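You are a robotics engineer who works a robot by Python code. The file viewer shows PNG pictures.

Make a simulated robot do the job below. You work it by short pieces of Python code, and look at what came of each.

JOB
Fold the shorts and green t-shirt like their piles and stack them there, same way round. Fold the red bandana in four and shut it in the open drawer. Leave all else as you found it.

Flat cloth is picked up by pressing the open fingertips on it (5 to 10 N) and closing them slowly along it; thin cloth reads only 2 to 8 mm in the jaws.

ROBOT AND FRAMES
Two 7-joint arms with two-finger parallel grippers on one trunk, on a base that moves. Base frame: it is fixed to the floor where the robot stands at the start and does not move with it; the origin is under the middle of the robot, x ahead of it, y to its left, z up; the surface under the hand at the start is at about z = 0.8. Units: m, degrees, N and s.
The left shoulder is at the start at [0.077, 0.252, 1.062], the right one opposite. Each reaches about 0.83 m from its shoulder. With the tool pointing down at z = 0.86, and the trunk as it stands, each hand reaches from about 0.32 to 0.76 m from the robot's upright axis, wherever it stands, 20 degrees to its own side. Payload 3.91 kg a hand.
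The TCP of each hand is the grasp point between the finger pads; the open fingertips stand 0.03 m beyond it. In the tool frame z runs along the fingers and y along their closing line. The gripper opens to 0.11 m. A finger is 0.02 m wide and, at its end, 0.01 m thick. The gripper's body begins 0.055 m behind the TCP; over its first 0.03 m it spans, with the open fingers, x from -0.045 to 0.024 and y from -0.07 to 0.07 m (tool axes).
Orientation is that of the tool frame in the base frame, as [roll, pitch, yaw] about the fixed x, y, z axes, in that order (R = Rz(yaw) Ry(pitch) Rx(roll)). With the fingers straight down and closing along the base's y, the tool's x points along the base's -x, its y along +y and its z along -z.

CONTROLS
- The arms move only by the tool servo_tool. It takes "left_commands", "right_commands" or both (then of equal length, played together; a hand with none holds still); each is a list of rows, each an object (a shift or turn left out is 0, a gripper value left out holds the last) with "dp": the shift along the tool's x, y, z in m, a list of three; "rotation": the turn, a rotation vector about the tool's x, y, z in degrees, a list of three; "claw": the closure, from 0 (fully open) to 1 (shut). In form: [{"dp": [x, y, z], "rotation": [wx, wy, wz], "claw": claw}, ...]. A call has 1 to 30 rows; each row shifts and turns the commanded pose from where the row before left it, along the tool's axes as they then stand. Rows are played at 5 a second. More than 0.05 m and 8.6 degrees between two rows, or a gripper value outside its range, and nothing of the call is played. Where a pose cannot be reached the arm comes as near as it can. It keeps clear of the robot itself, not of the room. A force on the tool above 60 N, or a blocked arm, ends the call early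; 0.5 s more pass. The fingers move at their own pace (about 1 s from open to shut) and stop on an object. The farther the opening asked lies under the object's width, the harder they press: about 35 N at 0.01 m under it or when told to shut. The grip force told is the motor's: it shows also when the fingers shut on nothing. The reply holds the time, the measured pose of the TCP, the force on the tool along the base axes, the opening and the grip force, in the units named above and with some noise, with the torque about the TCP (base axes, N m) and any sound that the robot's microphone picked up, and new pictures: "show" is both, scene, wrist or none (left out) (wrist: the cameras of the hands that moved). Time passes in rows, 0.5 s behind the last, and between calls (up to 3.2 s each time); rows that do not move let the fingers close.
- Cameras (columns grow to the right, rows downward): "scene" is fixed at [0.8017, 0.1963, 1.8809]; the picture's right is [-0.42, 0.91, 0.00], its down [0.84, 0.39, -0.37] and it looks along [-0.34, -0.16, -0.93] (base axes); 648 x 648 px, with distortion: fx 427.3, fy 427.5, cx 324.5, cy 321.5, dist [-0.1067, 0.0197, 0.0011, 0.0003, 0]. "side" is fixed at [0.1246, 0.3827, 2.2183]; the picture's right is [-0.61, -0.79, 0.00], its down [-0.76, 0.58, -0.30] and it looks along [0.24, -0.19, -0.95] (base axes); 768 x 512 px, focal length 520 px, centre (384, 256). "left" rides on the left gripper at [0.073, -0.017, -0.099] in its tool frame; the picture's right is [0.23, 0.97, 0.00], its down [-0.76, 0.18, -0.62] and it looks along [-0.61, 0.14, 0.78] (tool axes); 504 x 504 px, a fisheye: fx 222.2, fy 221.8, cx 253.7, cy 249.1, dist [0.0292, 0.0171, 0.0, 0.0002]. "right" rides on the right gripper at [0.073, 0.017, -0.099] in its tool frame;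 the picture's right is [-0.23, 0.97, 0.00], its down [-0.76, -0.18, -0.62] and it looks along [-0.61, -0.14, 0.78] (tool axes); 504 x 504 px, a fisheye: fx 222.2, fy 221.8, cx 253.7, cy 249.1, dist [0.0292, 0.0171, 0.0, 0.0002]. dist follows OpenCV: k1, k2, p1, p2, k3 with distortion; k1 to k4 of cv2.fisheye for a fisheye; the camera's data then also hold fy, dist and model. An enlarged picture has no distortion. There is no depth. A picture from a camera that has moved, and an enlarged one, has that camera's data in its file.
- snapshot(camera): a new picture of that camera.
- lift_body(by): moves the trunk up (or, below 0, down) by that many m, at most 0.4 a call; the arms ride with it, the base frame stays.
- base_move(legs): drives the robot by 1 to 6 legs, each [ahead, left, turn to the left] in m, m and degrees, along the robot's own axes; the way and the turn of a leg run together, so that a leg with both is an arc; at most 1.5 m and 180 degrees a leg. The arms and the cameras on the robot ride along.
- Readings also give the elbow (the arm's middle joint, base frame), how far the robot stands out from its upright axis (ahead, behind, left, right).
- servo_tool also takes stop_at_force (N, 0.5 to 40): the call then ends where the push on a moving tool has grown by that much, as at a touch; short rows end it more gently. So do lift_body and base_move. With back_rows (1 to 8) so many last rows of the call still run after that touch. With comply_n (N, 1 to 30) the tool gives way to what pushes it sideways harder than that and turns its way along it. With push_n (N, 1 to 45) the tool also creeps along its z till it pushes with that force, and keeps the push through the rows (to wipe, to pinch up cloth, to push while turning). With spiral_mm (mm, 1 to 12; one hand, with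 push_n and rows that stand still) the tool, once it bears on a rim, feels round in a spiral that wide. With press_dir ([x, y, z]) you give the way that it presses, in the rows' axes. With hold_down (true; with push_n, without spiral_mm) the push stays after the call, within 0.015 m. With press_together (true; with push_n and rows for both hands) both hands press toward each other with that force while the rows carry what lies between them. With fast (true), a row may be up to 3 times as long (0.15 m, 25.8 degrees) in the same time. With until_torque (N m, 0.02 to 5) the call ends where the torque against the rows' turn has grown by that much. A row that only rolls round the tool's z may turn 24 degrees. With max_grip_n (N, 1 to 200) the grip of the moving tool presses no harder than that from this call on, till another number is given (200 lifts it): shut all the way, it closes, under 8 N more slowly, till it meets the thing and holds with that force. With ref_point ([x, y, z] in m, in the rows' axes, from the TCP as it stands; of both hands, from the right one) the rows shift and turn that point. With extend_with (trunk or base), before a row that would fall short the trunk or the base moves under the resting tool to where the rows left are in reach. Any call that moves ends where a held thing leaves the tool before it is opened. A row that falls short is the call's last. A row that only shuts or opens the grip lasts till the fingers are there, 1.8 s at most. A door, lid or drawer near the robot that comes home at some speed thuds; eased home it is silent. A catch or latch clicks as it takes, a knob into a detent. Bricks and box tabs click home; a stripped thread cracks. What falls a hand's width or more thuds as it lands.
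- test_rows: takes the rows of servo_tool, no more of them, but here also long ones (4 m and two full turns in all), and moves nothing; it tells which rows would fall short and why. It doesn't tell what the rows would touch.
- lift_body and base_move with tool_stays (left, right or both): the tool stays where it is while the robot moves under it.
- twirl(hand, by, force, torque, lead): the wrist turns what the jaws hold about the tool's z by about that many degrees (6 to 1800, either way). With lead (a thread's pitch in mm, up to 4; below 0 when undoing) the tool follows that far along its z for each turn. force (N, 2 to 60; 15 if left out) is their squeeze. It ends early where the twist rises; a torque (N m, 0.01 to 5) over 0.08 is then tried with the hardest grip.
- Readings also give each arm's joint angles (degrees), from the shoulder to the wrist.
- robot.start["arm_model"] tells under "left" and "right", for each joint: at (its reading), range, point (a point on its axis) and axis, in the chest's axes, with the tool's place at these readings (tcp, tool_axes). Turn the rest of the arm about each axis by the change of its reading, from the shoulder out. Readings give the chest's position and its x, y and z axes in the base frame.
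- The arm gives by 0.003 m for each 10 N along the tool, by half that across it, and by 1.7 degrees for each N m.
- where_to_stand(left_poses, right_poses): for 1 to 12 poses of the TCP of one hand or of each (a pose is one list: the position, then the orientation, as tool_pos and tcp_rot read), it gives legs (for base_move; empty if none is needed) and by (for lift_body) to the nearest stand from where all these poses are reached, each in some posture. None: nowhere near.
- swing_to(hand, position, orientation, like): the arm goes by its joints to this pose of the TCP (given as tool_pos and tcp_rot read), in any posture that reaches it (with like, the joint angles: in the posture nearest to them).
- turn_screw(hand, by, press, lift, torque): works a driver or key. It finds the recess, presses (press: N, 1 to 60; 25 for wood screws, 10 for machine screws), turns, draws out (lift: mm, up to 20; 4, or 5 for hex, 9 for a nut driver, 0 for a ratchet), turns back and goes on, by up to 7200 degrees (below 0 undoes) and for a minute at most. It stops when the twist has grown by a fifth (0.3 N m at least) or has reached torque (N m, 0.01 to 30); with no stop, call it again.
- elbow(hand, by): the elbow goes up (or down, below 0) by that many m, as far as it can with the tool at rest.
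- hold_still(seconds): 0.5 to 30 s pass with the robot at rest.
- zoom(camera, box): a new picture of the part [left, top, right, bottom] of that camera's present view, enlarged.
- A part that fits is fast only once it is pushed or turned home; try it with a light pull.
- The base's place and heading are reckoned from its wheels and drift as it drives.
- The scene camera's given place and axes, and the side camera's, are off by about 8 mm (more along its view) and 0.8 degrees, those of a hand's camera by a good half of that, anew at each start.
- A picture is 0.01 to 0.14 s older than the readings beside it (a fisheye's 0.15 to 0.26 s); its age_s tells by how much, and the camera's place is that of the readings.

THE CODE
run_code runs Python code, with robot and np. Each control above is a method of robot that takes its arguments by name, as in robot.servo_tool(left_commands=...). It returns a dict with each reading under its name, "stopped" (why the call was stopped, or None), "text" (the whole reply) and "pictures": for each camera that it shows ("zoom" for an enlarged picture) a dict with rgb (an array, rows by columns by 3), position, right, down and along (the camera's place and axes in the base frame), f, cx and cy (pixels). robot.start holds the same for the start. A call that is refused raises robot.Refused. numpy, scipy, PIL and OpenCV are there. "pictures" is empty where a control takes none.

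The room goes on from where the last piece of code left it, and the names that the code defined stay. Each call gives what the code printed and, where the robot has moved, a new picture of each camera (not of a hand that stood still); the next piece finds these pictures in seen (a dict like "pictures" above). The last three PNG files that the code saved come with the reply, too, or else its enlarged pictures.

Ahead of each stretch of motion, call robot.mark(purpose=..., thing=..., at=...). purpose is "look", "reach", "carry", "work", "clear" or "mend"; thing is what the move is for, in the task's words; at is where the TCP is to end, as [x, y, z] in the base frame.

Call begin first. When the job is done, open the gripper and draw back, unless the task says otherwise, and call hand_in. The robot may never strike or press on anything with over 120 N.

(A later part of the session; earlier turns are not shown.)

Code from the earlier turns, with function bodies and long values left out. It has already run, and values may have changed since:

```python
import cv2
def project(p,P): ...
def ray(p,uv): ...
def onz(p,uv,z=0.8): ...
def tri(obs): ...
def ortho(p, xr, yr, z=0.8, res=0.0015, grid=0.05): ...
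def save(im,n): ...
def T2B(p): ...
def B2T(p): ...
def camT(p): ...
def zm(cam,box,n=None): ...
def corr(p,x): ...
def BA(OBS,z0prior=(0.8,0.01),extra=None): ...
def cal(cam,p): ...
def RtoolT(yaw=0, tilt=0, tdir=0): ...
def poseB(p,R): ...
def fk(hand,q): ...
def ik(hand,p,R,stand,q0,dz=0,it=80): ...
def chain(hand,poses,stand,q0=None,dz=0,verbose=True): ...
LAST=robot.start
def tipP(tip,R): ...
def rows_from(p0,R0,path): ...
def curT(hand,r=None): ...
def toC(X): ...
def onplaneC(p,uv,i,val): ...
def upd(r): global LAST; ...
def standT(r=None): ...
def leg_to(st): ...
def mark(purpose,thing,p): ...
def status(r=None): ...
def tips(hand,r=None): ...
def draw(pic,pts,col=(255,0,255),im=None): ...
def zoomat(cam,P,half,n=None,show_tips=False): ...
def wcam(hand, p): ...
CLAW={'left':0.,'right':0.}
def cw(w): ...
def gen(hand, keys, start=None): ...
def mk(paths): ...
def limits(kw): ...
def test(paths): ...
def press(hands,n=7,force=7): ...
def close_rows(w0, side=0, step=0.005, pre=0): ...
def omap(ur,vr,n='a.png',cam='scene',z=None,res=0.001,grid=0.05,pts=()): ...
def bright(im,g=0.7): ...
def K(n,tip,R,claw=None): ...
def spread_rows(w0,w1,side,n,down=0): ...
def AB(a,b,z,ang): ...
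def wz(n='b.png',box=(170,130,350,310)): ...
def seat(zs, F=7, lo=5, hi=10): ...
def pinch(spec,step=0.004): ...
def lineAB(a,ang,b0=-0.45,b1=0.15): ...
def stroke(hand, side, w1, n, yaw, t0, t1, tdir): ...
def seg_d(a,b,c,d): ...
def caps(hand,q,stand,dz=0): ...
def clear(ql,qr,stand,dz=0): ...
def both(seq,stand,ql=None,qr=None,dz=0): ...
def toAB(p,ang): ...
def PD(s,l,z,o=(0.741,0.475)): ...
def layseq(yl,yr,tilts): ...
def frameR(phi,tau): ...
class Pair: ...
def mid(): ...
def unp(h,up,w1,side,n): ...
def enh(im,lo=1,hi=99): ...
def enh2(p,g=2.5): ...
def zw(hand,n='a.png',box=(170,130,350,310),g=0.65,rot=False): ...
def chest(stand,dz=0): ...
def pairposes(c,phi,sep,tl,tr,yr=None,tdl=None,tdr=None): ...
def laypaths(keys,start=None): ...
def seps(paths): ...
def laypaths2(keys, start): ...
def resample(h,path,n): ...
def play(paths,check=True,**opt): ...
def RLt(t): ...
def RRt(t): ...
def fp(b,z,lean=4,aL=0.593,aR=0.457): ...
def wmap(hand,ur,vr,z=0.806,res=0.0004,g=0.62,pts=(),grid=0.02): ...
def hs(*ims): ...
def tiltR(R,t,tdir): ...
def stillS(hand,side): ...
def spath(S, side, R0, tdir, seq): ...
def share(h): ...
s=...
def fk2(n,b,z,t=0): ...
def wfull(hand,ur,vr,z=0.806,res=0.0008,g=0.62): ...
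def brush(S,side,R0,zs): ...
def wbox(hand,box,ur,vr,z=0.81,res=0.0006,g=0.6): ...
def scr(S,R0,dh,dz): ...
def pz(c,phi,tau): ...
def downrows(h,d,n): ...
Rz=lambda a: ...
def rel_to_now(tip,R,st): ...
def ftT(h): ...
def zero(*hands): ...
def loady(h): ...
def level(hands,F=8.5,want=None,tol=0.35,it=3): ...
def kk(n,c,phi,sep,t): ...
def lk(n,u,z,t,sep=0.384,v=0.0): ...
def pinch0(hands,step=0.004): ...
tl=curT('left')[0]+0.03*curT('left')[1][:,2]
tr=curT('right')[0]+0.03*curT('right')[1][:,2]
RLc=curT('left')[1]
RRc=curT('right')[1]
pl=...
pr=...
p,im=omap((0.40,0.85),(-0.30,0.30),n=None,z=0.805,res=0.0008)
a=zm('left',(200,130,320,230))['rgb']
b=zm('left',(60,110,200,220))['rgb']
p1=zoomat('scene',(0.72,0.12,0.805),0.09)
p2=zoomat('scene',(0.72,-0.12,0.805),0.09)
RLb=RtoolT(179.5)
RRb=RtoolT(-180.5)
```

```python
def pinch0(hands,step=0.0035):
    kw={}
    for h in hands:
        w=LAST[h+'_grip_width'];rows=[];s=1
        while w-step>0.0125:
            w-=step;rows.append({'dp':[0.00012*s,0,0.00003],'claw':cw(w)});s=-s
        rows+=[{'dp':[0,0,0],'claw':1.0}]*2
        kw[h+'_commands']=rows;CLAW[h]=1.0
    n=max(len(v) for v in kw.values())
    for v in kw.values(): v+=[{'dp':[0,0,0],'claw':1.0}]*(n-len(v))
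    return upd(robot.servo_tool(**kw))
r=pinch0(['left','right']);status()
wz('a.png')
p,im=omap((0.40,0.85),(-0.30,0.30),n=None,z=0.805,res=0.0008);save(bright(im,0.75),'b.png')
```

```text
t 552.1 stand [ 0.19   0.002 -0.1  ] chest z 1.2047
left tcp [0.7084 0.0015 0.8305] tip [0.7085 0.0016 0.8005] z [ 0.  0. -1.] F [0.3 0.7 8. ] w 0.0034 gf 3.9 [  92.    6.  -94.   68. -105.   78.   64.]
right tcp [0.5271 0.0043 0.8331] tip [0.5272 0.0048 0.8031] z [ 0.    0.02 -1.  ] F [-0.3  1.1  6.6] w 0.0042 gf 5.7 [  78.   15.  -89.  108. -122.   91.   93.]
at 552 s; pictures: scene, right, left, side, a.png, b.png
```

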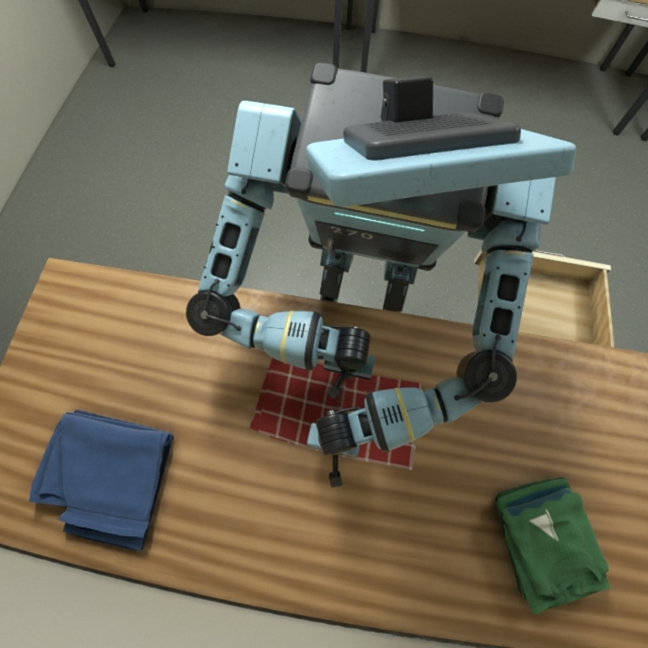

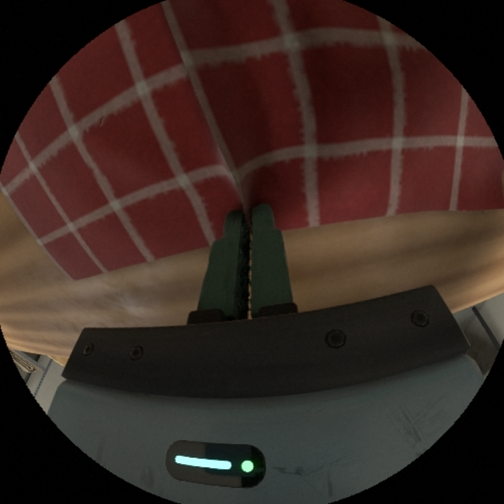

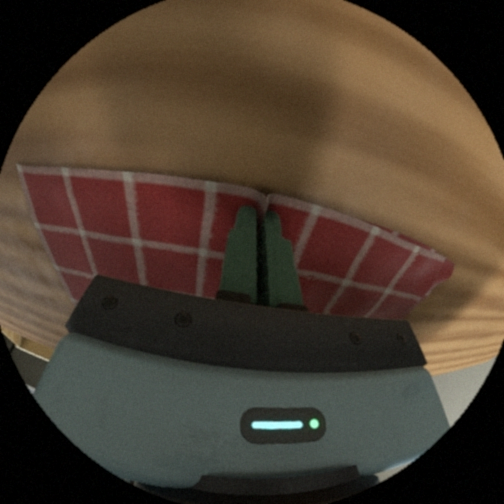

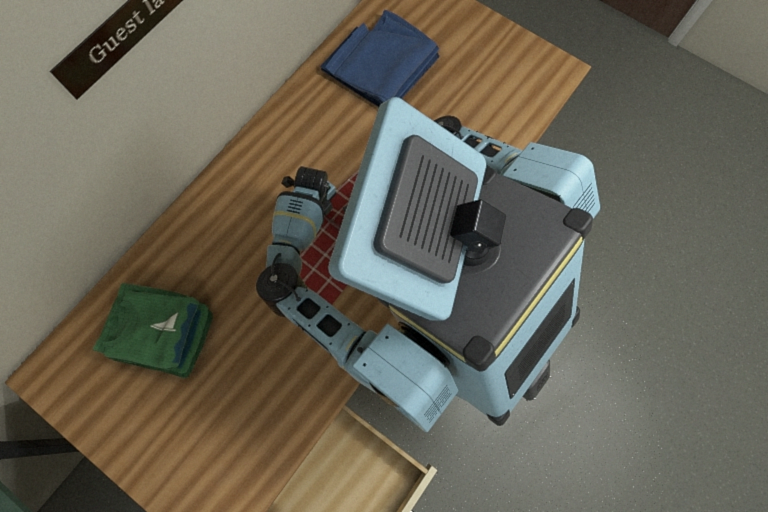

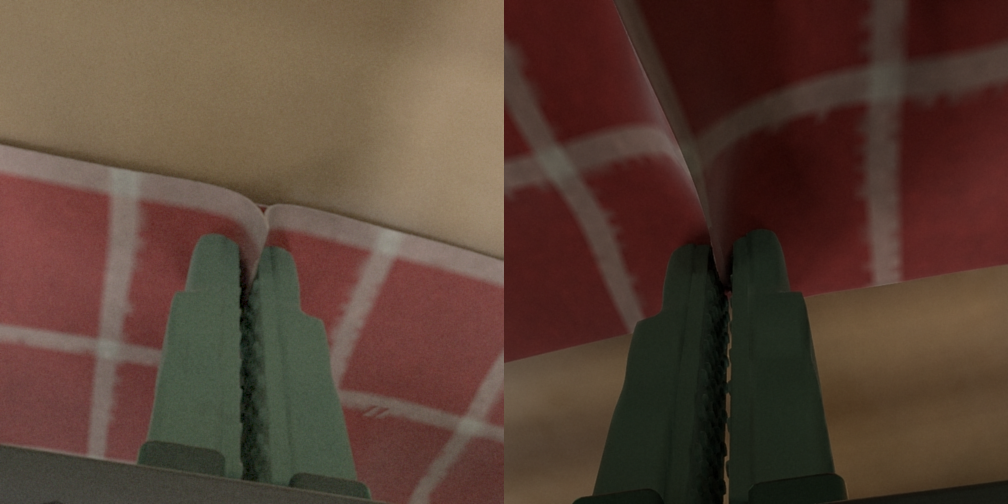

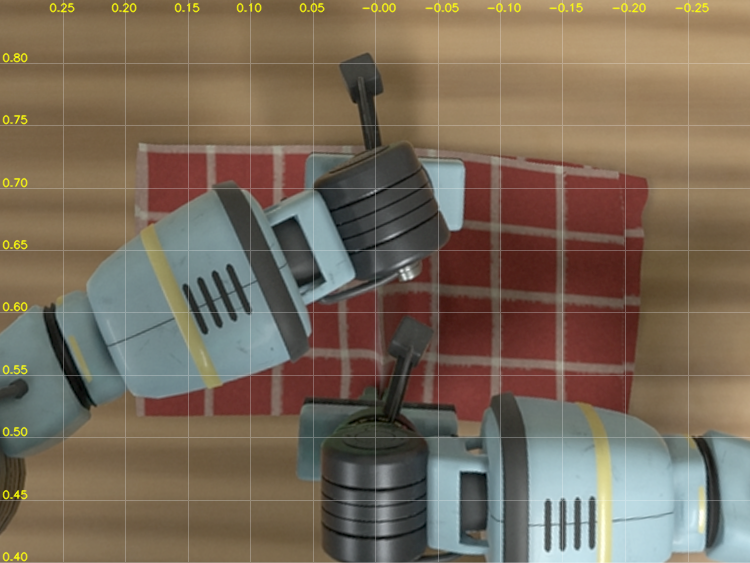

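```python
mark('carry','red bandana',(0.125,0.65,0.75))
PQ=Pair(-90,0);c0=mid();print(c0)
pp=PQ.paths([(1,c0+[0,0,0.001],-90,0,0),(4,c0+[0,0,0.025],-90,0,0.001),(10,c0+[0,0,0.12],-90,0,0.001)],(c0,-90,0,0))
r=play(pp);status()
wz('a.png',box=(120,90,400,370))
p,im=omap((0.45,0.85),(-0.25,0.25),n=None,z=0.82,res=0.0007);save(bright(im,0.75),'b.png')
```

```text
[0.6178 0.0032 0.8018]
t 554.6 stand [ 0.19   0.002 -0.1  ] chest z 1.2041
left tcp [0.71   0.0022 0.9471] tip [0.7099 0.0024 0.9171] z [-0.    0.01 -1.  ] F [-0.2 -0.8  0.2] w 0.002 gf 35.0 [102.   9. -89.  77. -97.  88.  68.]
right tcp [0.5269 0.0038 0.9497] tip [0.5269 0.0042 0.9197] z [ 0.    0.01 -1.  ] F [ 0.2  0.4 -0.5] w 0.0018 gf 35.1 [  91.   14.  -83.  116. -106.   99.  100.]
at 555 s; pictures: scene, right, left, side, a.png, b.png
```

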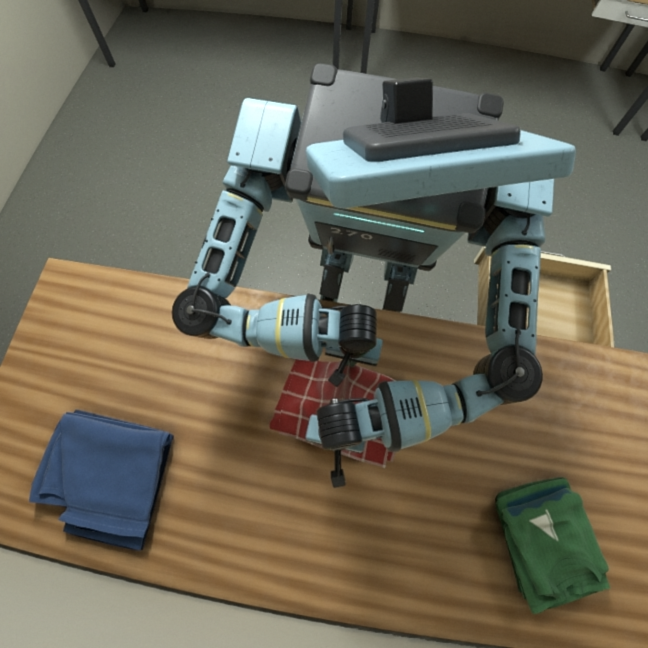

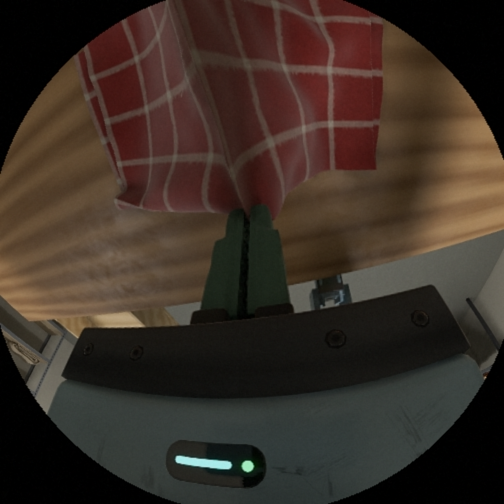

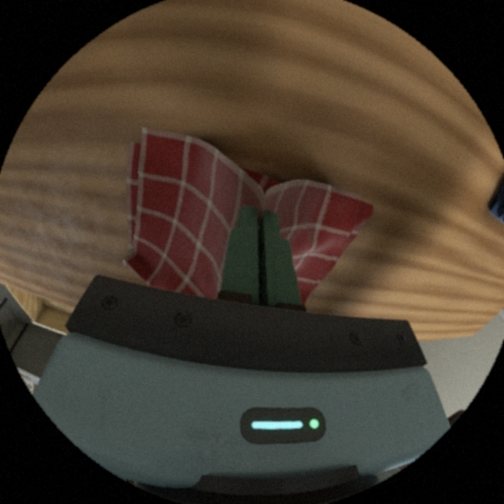

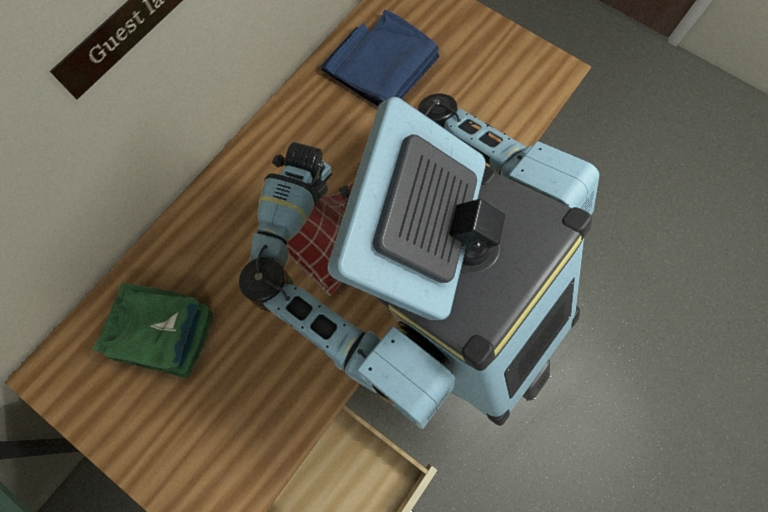

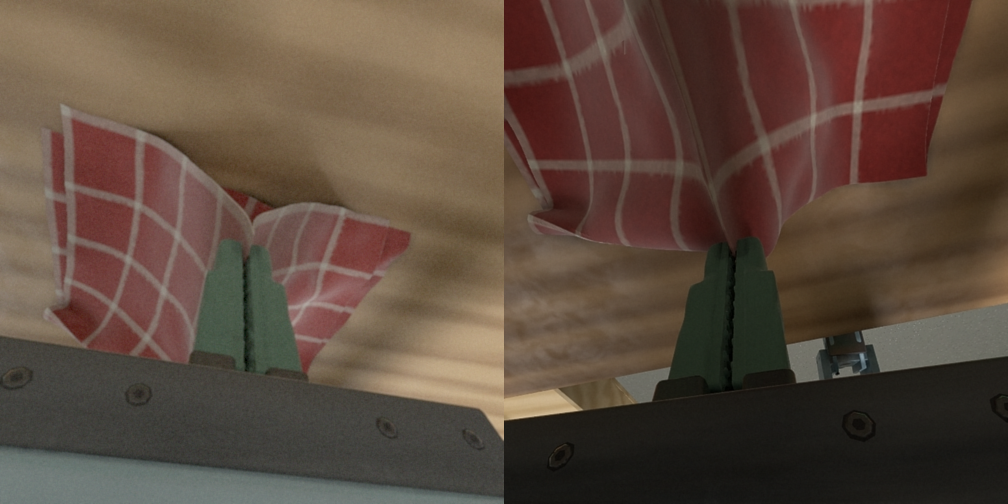

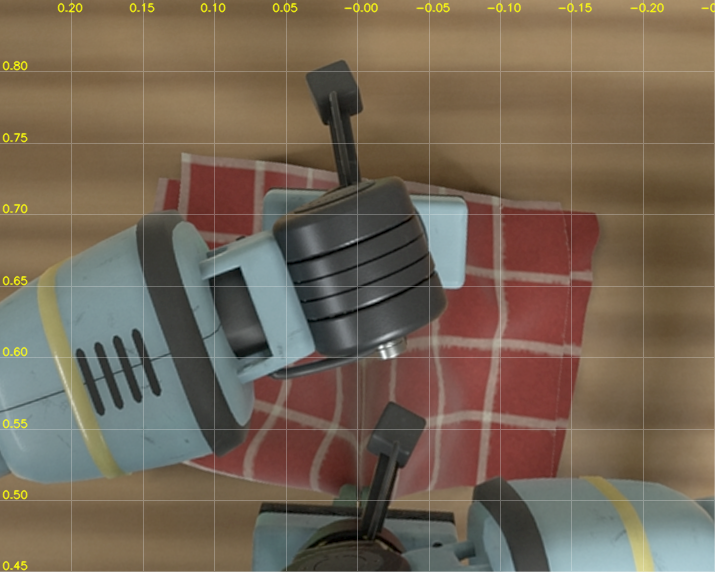

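```python
wl=wcam('left',zm('left',(215,140,305,230)));ps=zoomat('scene',(0.72,0.0,0.86),0.08);save(hs(bright(wl['rgb'],0.55),bright(ps['rgb'],0.6)),'a.png')
p2=zoomat('side',(0.6,0.08,0.84),0.1);a=bright(zm('right',(100,150,220,240))['rgb'],0.55);save(hs(bright(p2['rgb'],0.6),a),'b.png')
```

```text
at 555 s; pictures: a.png, b.png
```

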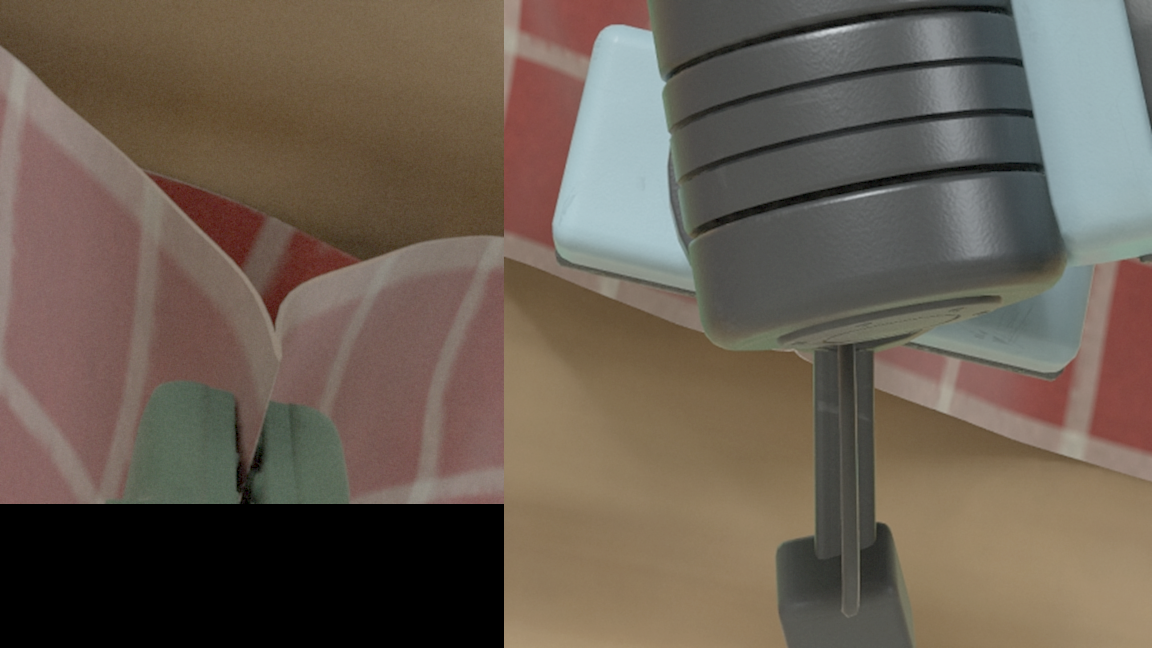

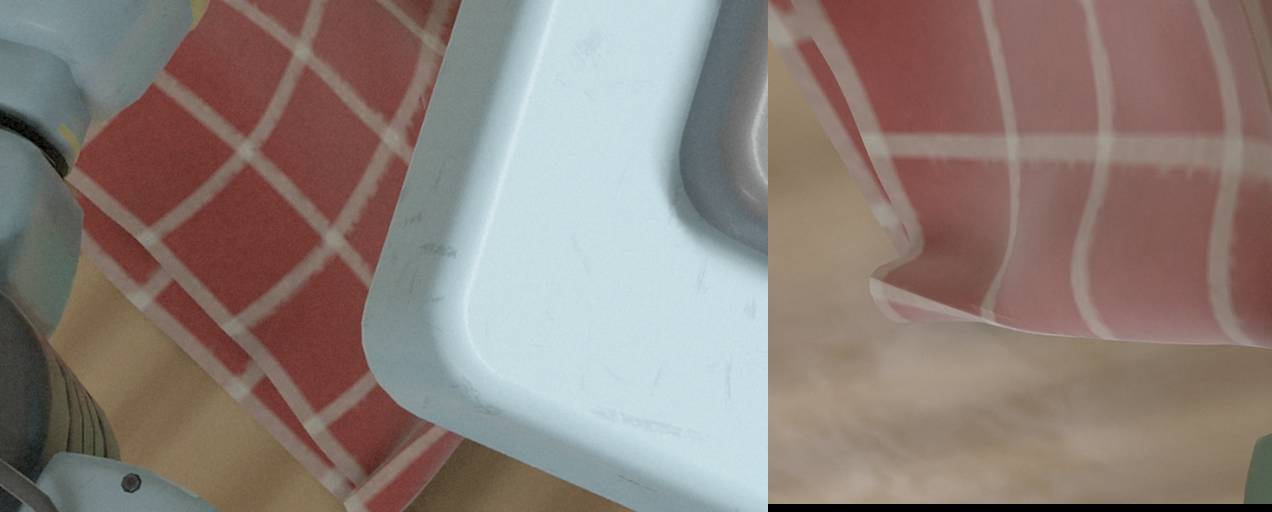

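```python
for uv in [(280,225),(150,172),(365,258)]:
    print(uv,[np.round(onz(wl,uv,z),3) for z in (0.803,0.85,0.89)])
print('line width at z',[round(np.linalg.norm(onz(wl,(265,218),z)-onz(wl,(296,230),z)),4) for z in (0.803,0.85,0.89)])
w2=wcam('left',zm('left',(120,100,400,300)));save(cv2.resize(bright(w2['rgb'],0.55),None,fx=2,fy=2,interpolation=cv2.INTER_CUBIC)[150:750],'a.png')
save(bright(ortho(w2,(0.55,0.80),(-0.22,0.2),0.803,0.0005,0.05),0.6),'b.png')
```

```text
(280, 225) [array([ 0.702, -0.015,  0.803]), array([ 0.717, -0.009,  0.85 ]), array([ 0.731, -0.004,  0.89 ])]
(150, 172) [array([0.706, 0.015, 0.803]), array([0.721, 0.015, 0.85 ]), array([0.734, 0.016, 0.89 ])]
(365, 258) [array([ 0.699, -0.036,  0.803]), array([ 0.715, -0.026,  0.85 ]), array([ 0.729, -0.018,  0.89 ])]
line width at z [np.float64(0.0075), np.float64(0.0061), np.float64(0.0049)]
at 555 s; pictures: a.png, b.png
```

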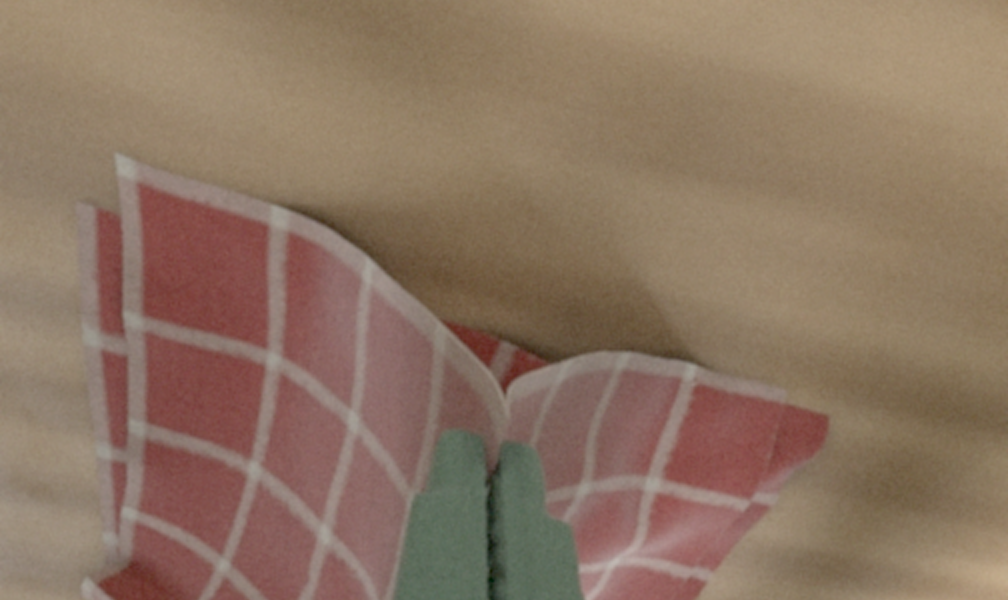

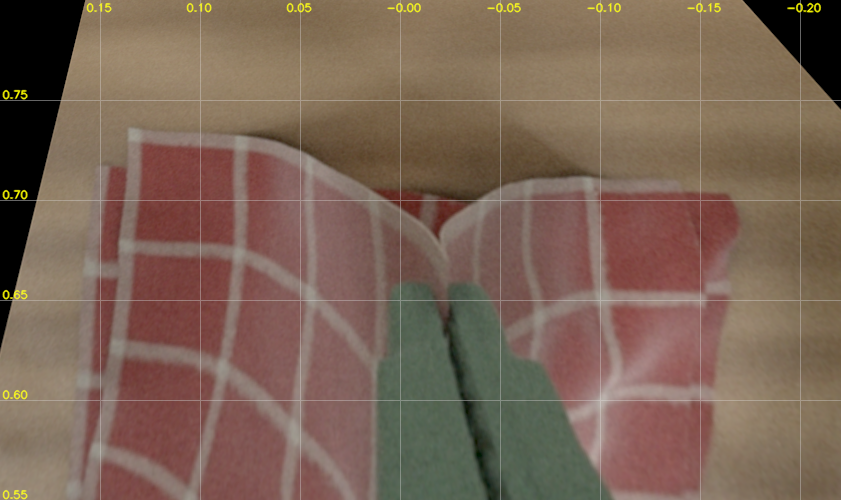

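```python
import inspect
status()
```

```text
t 554.6 stand [ 0.19   0.002 -0.1  ] chest z 1.2041
left tcp [0.71   0.0022 0.9471] tip [0.7099 0.0024 0.9171] z [-0.    0.01 -1.  ] F [-0.2 -0.8  0.2] w 0.002 gf 35.0 [102.   9. -89.  77. -97.  88.  68.]
right tcp [0.5269 0.0038 0.9497] tip [0.5269 0.0042 0.9197] z [ 0.    0.01 -1.  ] F [ 0.2  0.4 -0.5] w 0.0018 gf 35.1 [  91.   14.  -83.  116. -106.   99.  100.]
at 555 s; pictures: none, as the robot has not moved
```

```python
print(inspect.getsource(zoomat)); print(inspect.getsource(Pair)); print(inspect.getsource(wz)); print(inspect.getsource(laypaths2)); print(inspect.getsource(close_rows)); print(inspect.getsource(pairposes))
p,im=omap((0.40,0.85),(-0.28,0.28),n='a.png',z=0.80,res=0.0007)
s=robot.snapshot(camera='left')['pictures']['left']['rgb']; s2=robot.snapshot(camera='right')['pictures']['right']['rgb']
save(hs(s,s2),'b.png')
p,im=omap((0.40,0.85),(-0.28,0.28),n='c.png',cam='side',z=0.80,res=0.0007)
```

```text
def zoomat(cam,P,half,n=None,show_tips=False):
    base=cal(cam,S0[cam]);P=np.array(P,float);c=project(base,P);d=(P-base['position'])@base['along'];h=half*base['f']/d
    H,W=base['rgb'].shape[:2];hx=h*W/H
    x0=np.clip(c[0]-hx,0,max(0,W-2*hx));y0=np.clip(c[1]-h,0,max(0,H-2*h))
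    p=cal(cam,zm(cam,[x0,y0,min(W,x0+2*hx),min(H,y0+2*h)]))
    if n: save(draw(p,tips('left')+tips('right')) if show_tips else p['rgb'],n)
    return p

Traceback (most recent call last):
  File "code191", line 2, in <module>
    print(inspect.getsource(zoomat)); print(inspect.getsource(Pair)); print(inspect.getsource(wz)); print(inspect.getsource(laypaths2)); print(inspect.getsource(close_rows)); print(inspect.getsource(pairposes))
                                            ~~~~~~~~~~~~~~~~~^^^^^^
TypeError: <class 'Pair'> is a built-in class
at 555 s; pictures: none, as the robot has not moved
```

```python
p,im=omap((0.40,0.85),(-0.28,0.28),n='a.png',z=0.80,res=0.0007)
s=robot.snapshot(camera='left')['pictures']['left']['rgb']; s2=robot.snapshot(camera='right')['pictures']['right']['rgb']
save(hs(s,s2),'b.png')
p,im=omap((0.40,0.85),(-0.28,0.28),n='c.png',cam='side',z=0.80,res=0.0007)
```

```text
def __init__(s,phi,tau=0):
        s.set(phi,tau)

at 555 s; pictures: a.png, b.png, c.png
```

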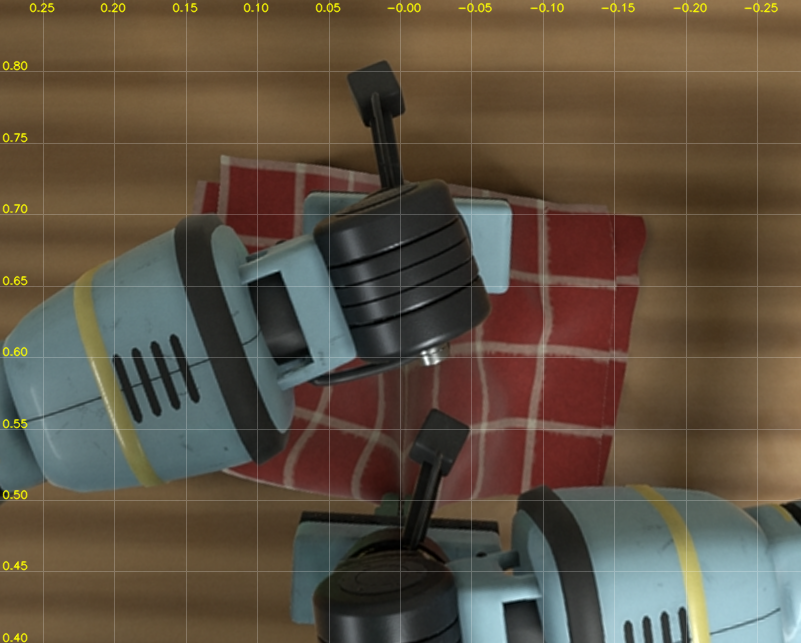

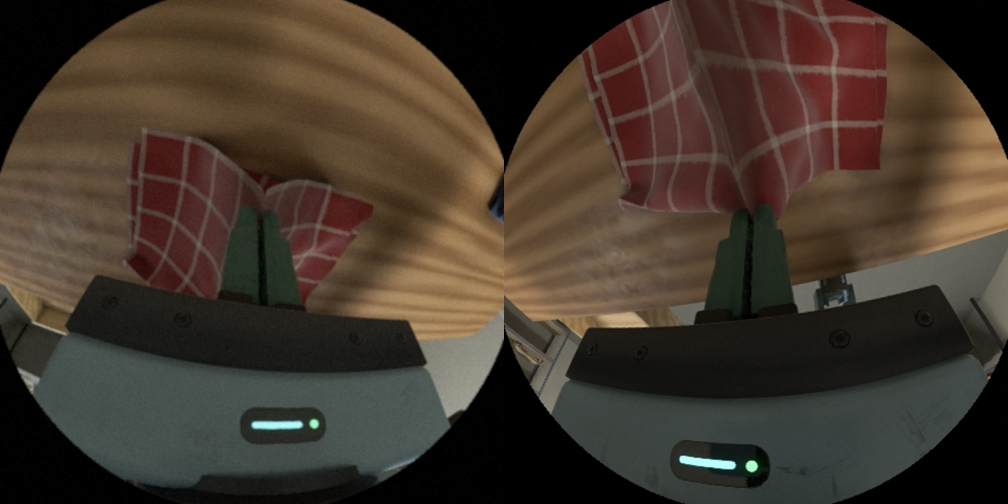

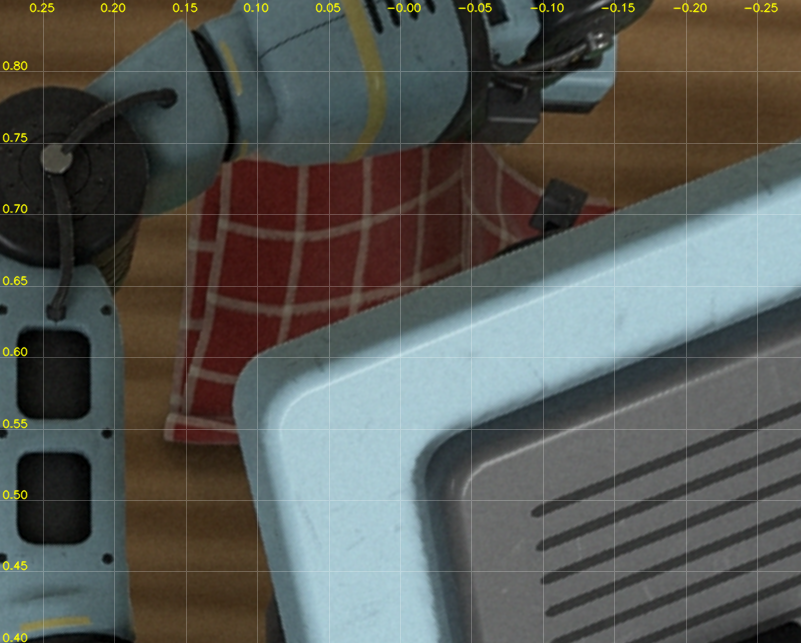

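```python
a=zm('left',(110,100,390,320)); save(bright(a['rgb'],0.6),'a.png')
a=zm('left',(220,150,320,240)); save(bright(a['rgb'],0.6),'b.png')
a=zm('right',(60,0,400,260)); save(bright(a['rgb'],0.8),'c.png')
print(a['rgb'].shape)
```

```text
(504, 504, 3)
at 555 s; pictures: a.png, b.png, c.png
```

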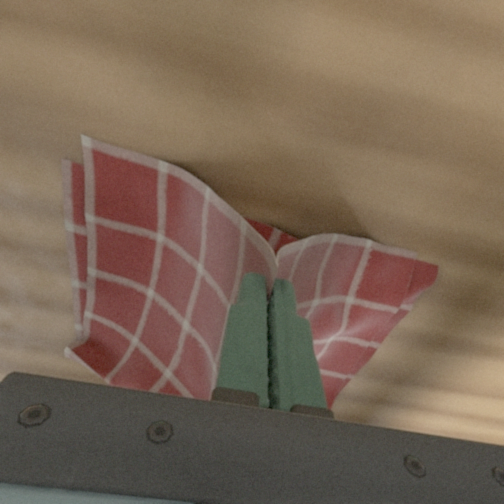

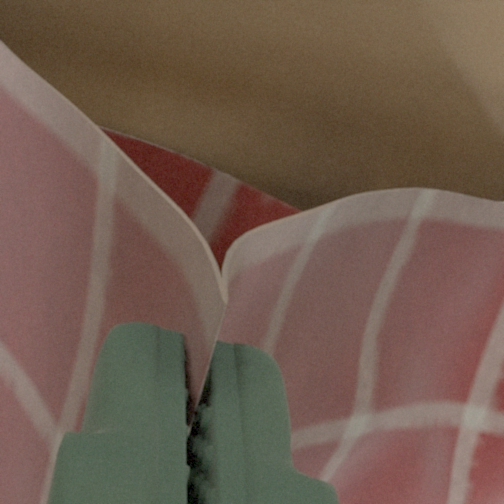

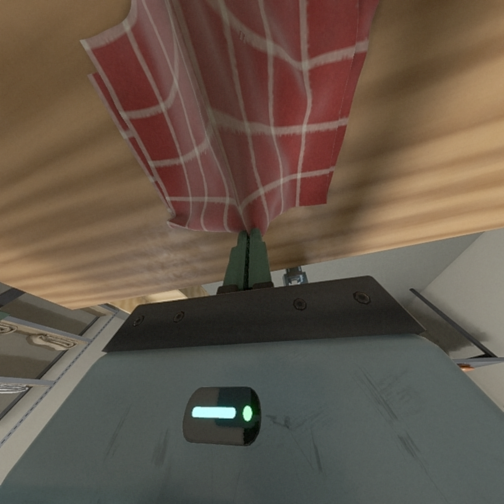

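```python
RL=RtoolT(179.5);RR=RtoolT(-180.5)
RL=curT('left')[1];RR=curT('right')[1]
mark('mend','red bandana',(0.71,0.002,0.885))
pl=gen('left',[K(5,(0.710,0.002,0.852),RL,None),K(7,(0.710,0.002,0.850),RL,cw(0.022))])
pr=gen('right',[K(5,(0.527,0.004,0.854),RR,None),K(7,(0.527,0.004,0.852),RR,cw(0.022))])
pl=[(p,R,1.0 if i<5 else cw(0.022)) for i,(p,R,c) in enumerate(pl)];pr=[(p,R,1.0 if i<5 else cw(0.022)) for i,(p,R,c) in enumerate(pr)]
play({'left':pl,'right':pr})
status()
mark('mend','red bandana',(0.55,0.11,0.90))
pl=gen('left',[K(3,(0.705,0.006,0.895),RL,None),K(7,(0.62,0.085,0.905),RL,cw(0.014)),K(11,(0.55,0.11,0.87),RL,1.0)])
pr=gen('right',[K(3,(0.527,0.0,0.897),RR,None),K(7,(0.53,-0.085,0.905),RR,cw(0.014)),K(11,(0.535,-0.115,0.87),RR,1.0)])
play({'left':pl,'right':pr})
status()
p,im=omap((0.40,0.85),(-0.28,0.28),n='a.png',z=0.80,res=0.0007)
wz('b.png',(60,0,440,330))
```

```text
t 556.7 stand [ 0.19   0.002 -0.1  ] chest z 1.2042
left tcp [0.7099 0.0012 0.879 ] tip [0.7098 0.0014 0.849 ] z [-0.    0.01 -1.  ] F [-0.2 -0.3  0.5] w 0.022 gf 0.0 [  96.    8.  -93.   73. -102.   82.   66.]
right tcp [0.5275 0.0037 0.8821] tip [0.5274 0.0042 0.8521] z [-0.    0.02 -1.  ] F [ 0.1  0.3 -0.1] w 0.0218 gf 0.0 [  85.   14.  -89.  112. -114.   94.   97.]
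t 559.3 stand [ 0.19   0.002 -0.1  ] chest z 1.204
left tcp [0.5503 0.1109 0.8999] tip [0.5503 0.111  0.8699] z [ 0.  0. -1.] F [-0.1 -0.4  0.4] w 0.0 gf 27.1 [  96.   35.  -95.  123. -107.   86.   89.]
right tcp [ 0.5342 -0.1154  0.8993] tip [ 0.5341 -0.1151  0.8693] z [-0.    0.01 -1.  ] F [-0.4  0.6 -0.3] w 0.0 gf 27.7 [  86.   36.  -85.  126. -111.   93.   89.]
at 559 s; pictures: scene, right, left, side, a.png, b.png
```

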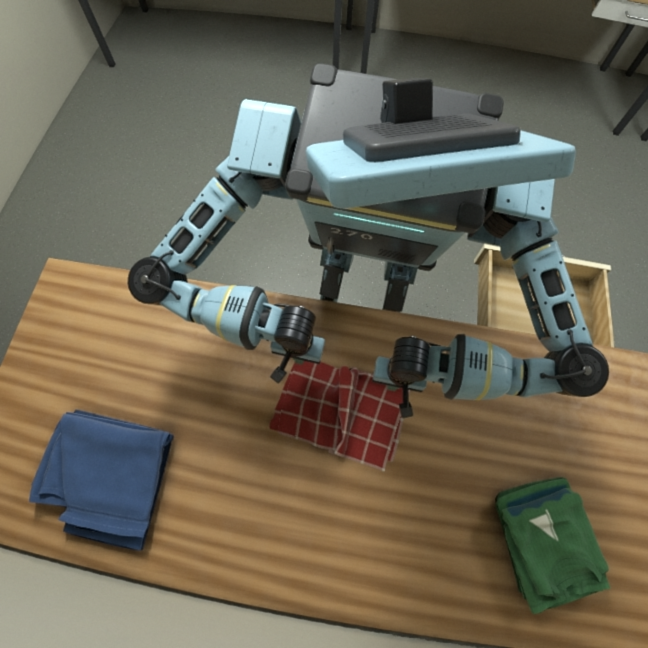

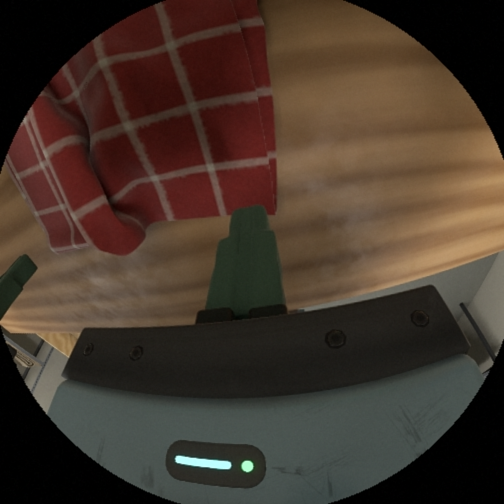

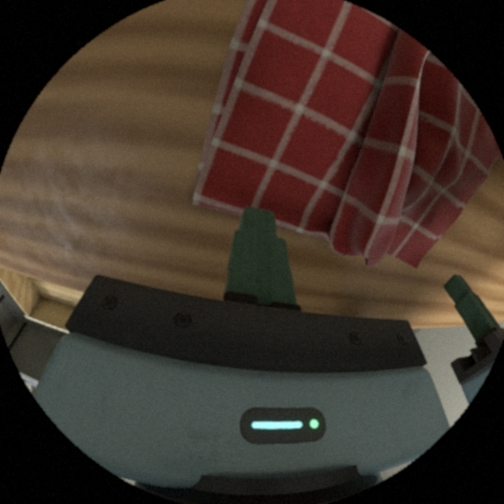

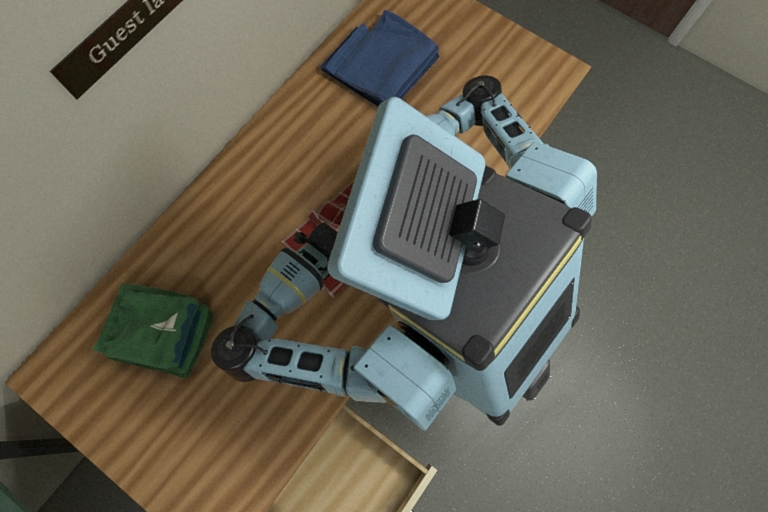

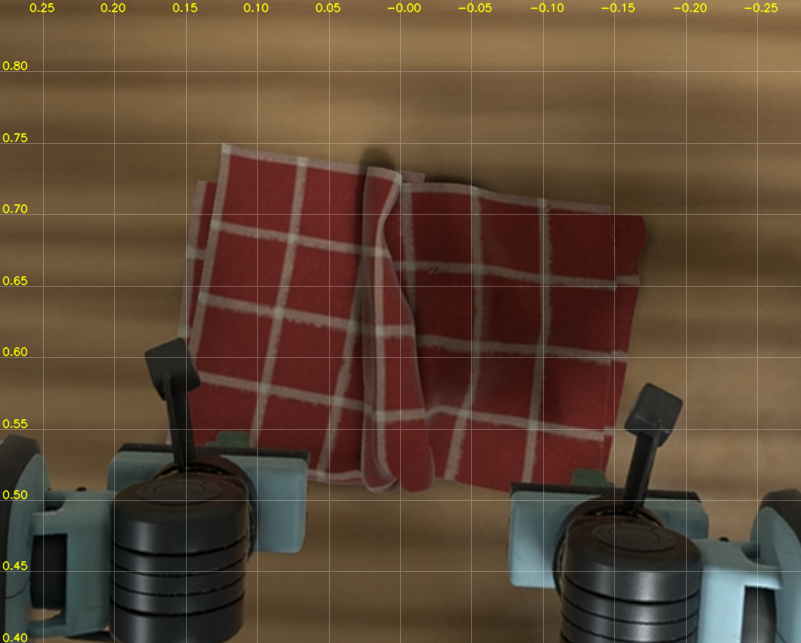

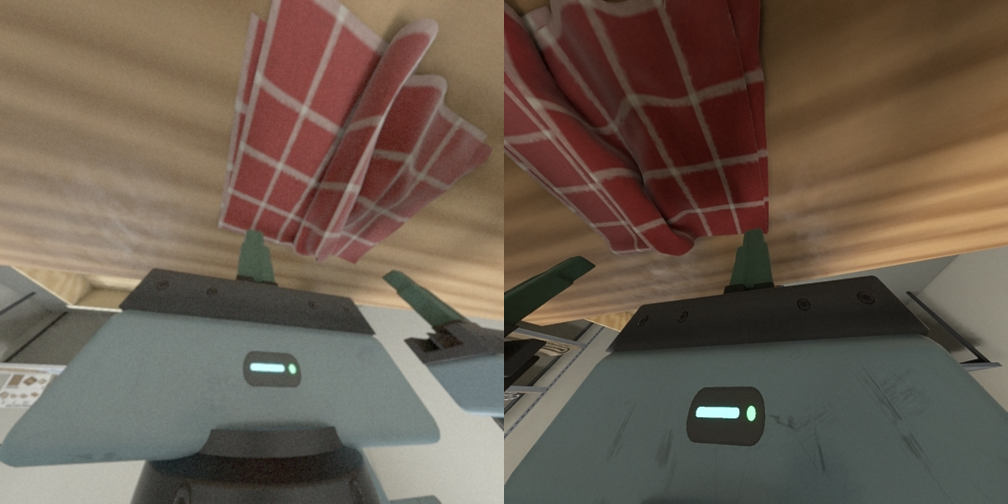

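```python
a=wbox('left',(150,100,340,290),(0.47,0.65),(0.03,0.21),z=0.802,res=0.0004)
b=wbox('right',(150,100,340,290),(0.47,0.65),(-0.21,-0.03),z=0.802,res=0.0004)
save(hs(a,b),'a.png')
```

```text
at 559 s; pictures: a.png
```

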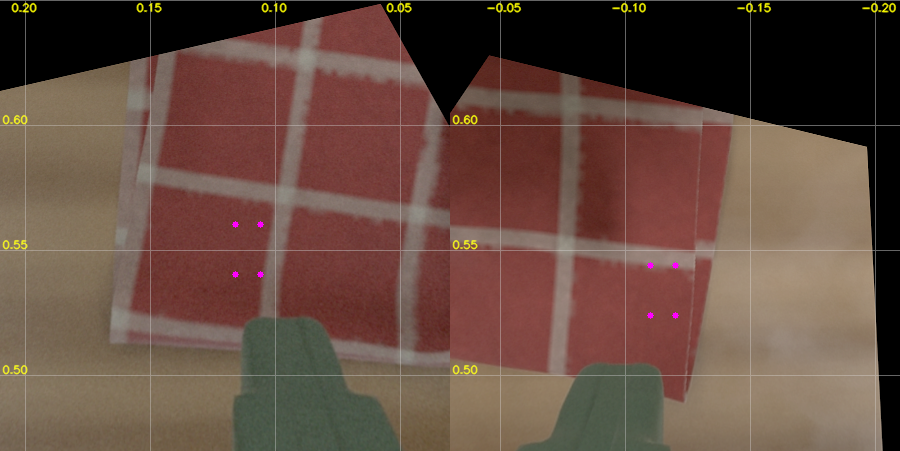

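```python
RL=RtoolT(180);RR=RtoolT(-180)
mark('mend','red bandana',(0.515,0.215,0.831))
play({'left':gen('left',[K(3,(0.530,0.138,0.835),RL),K(6,(0.525,0.146,0.810),RL)]),
      'right':gen('right',[K(3,(0.508,-0.106,0.835),RR),K(6,(0.502,-0.104,0.812),RR)])})
zero('left','right')
seat({'left':0.801,'right':0.803},F=4,lo=2.8,hi=6)
status()
def slide(h,d,n):
    s=np.diff(0.5-0.5*np.cos(np.linspace(0,np.pi,n+1)));s=0.6*s+0.4/n
    return [{'dp':[float(a) for a in curT(h)[1].T@(np.array(d)*k)]} for k in s]
upd(robot.servo_tool(left_commands=slide('left',(-0.012,0.066,0),10),right_commands=slide('right',(0.003,-0.072,0),10),push_n=4))
status()
p,im=omap((0.40,0.85),(-0.28,0.28),n='a.png',z=0.80,res=0.0007)
```

```text
F {'left': 2.8, 'right': 2.4}
F {'left': 6.6, 'right': 2.6}
F {'left': 2.2, 'right': 7.6}
F {'left': 4.2, 'right': 3.0}
t 562.8 stand [ 0.19   0.002 -0.1  ] chest z 1.2041
left tcp [0.5255 0.1458 0.8309] tip [0.5256 0.1456 0.8009] z [ 0.   -0.01 -1.  ] F [-0.1  0.7  4.4] w 0.0 gf 27.2 [  89.   40. -101.  124. -118.   79.   88.]
right tcp [ 0.5024 -0.1041  0.8329] tip [ 0.5027 -0.1039  0.8029] z [ 0.01  0.01 -1.  ] F [0.5 0.3 2.9] w 0.0 gf 27.6 [  78.   34.  -92.  125. -123.   89.   92.]
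t 565.2 stand [ 0.19   0.002 -0.1  ] chest z 1.2041
left tcp [0.5134 0.211  0.831 ] tip [0.5134 0.2108 0.801 ] z [ 0.   -0.01 -1.  ] F [ 0.5 -1.9  3.1] w 0.0 gf 26.8 [  88.   53. -102.  129. -120.   76.   81.]
right tcp [ 0.5054 -0.1749  0.8328] tip [ 0.5057 -0.1746  0.8028] z [ 0.01  0.01 -1.  ] F [0.  2.7 4.4] w 0.0 gf 26.8 [  78.   47.  -91.  129. -123.   85.   84.]
at 565 s; pictures: scene, right, left, side, a.png
```

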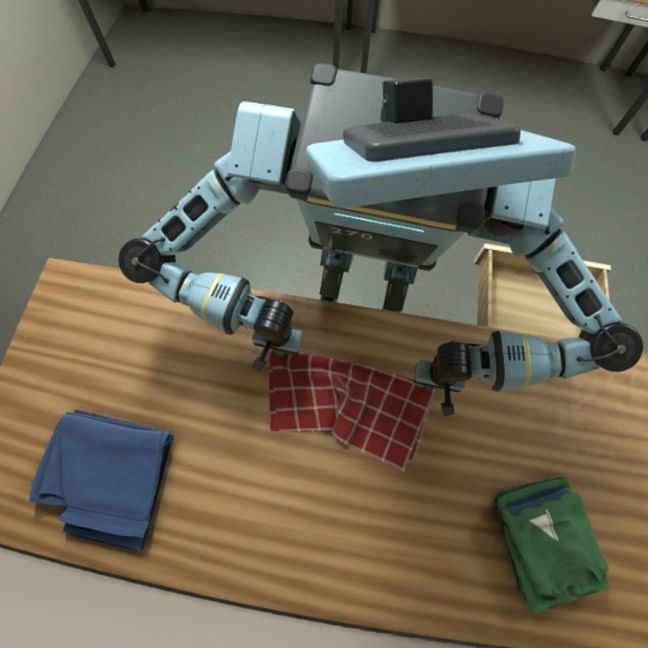

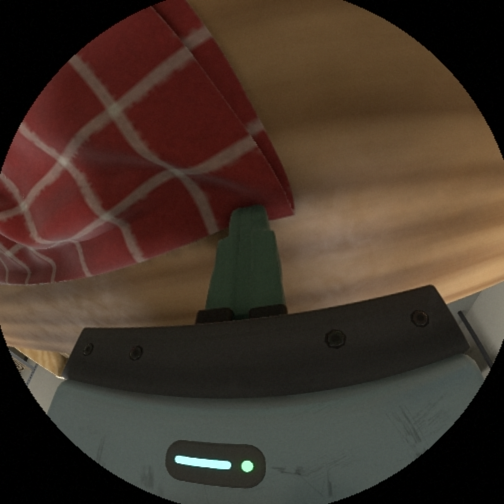

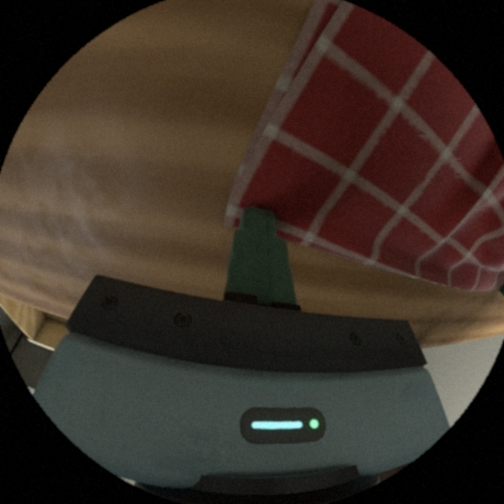

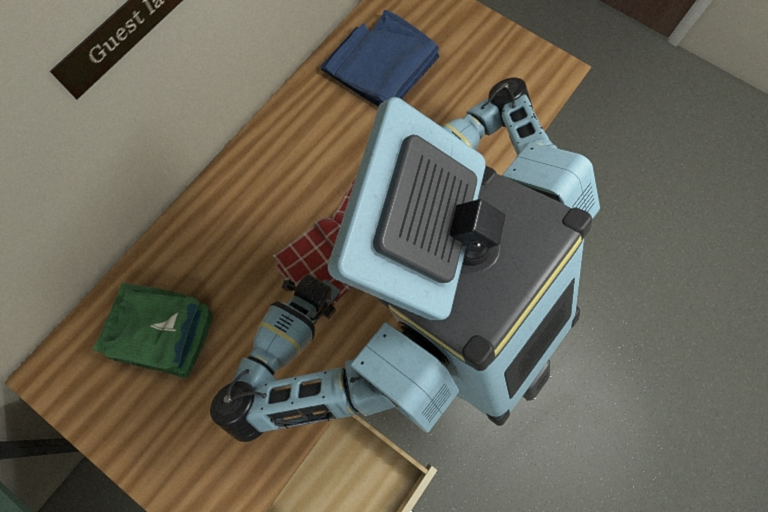

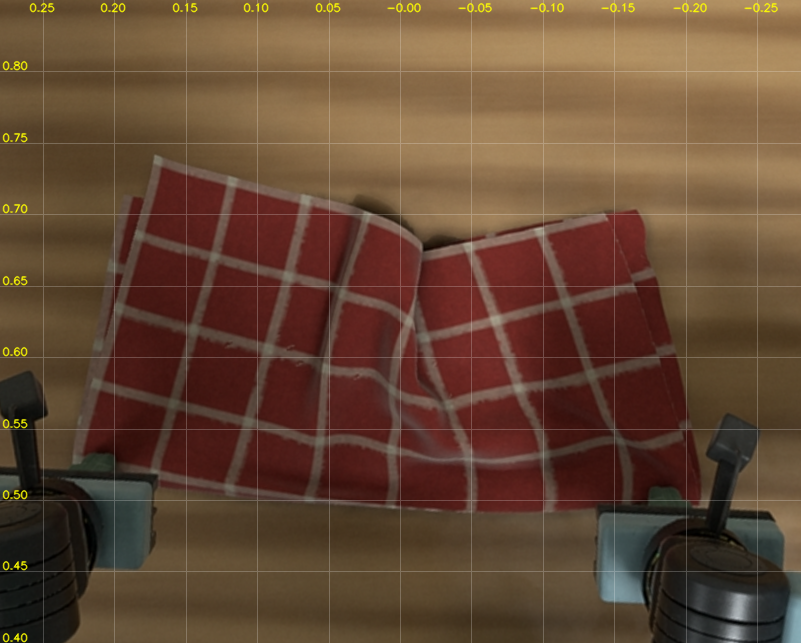

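```python
mark('mend','red bandana',(0.698,0.205,0.831))
RL=RtoolT(180-7);RR=RtoolT(-180+8)
play({'left':gen('left',[K(2,(0.520,0.208,0.822),RtoolT(180)),K(5,(0.62,0.178,0.84),RtoolT(176)),K(8,(0.683,0.160,0.822),RL),K(10,(0.685,0.160,0.810),RL)]),
      'right':gen('right',[K(2,(0.512,-0.172,0.824),RtoolT(-180)),K(5,(0.61,-0.142,0.84),RtoolT(-176)),K(8,(0.672,-0.121,0.824),RR),K(10,(0.674,-0.121,0.812),RR)])})
status()
a=wbox('left',(130,60,360,280),(0.60,0.78),(0.06,0.24),z=0.802,res=0.0004)
b=wbox('right',(130,60,360,280),(0.60,0.78),(-0.21,-0.03),z=0.802,res=0.0004)
save(hs(a,b),'a.png')
```

```text
t 567.7 stand [ 0.19   0.002 -0.1  ] chest z 1.2047
left tcp [0.685  0.1607 0.8372] tip [0.6849 0.161  0.8072] z [-0.    0.01 -1.  ] F [-0.4 -0.2  0.2] w 0.0 gf 27.2 [  93.   33.  -96.   92. -105.   76.   54.]
right tcp [ 0.6737 -0.1214  0.8388] tip [ 0.6736 -0.1216  0.8088] z [-0.   -0.01 -1.  ] F [-0.1  0.3 -0.1] w 0.0 gf 27.4 [  86.   28.  -86.   92. -112.   84.   56.]
at 568 s; pictures: scene, right, left, side, a.png
```

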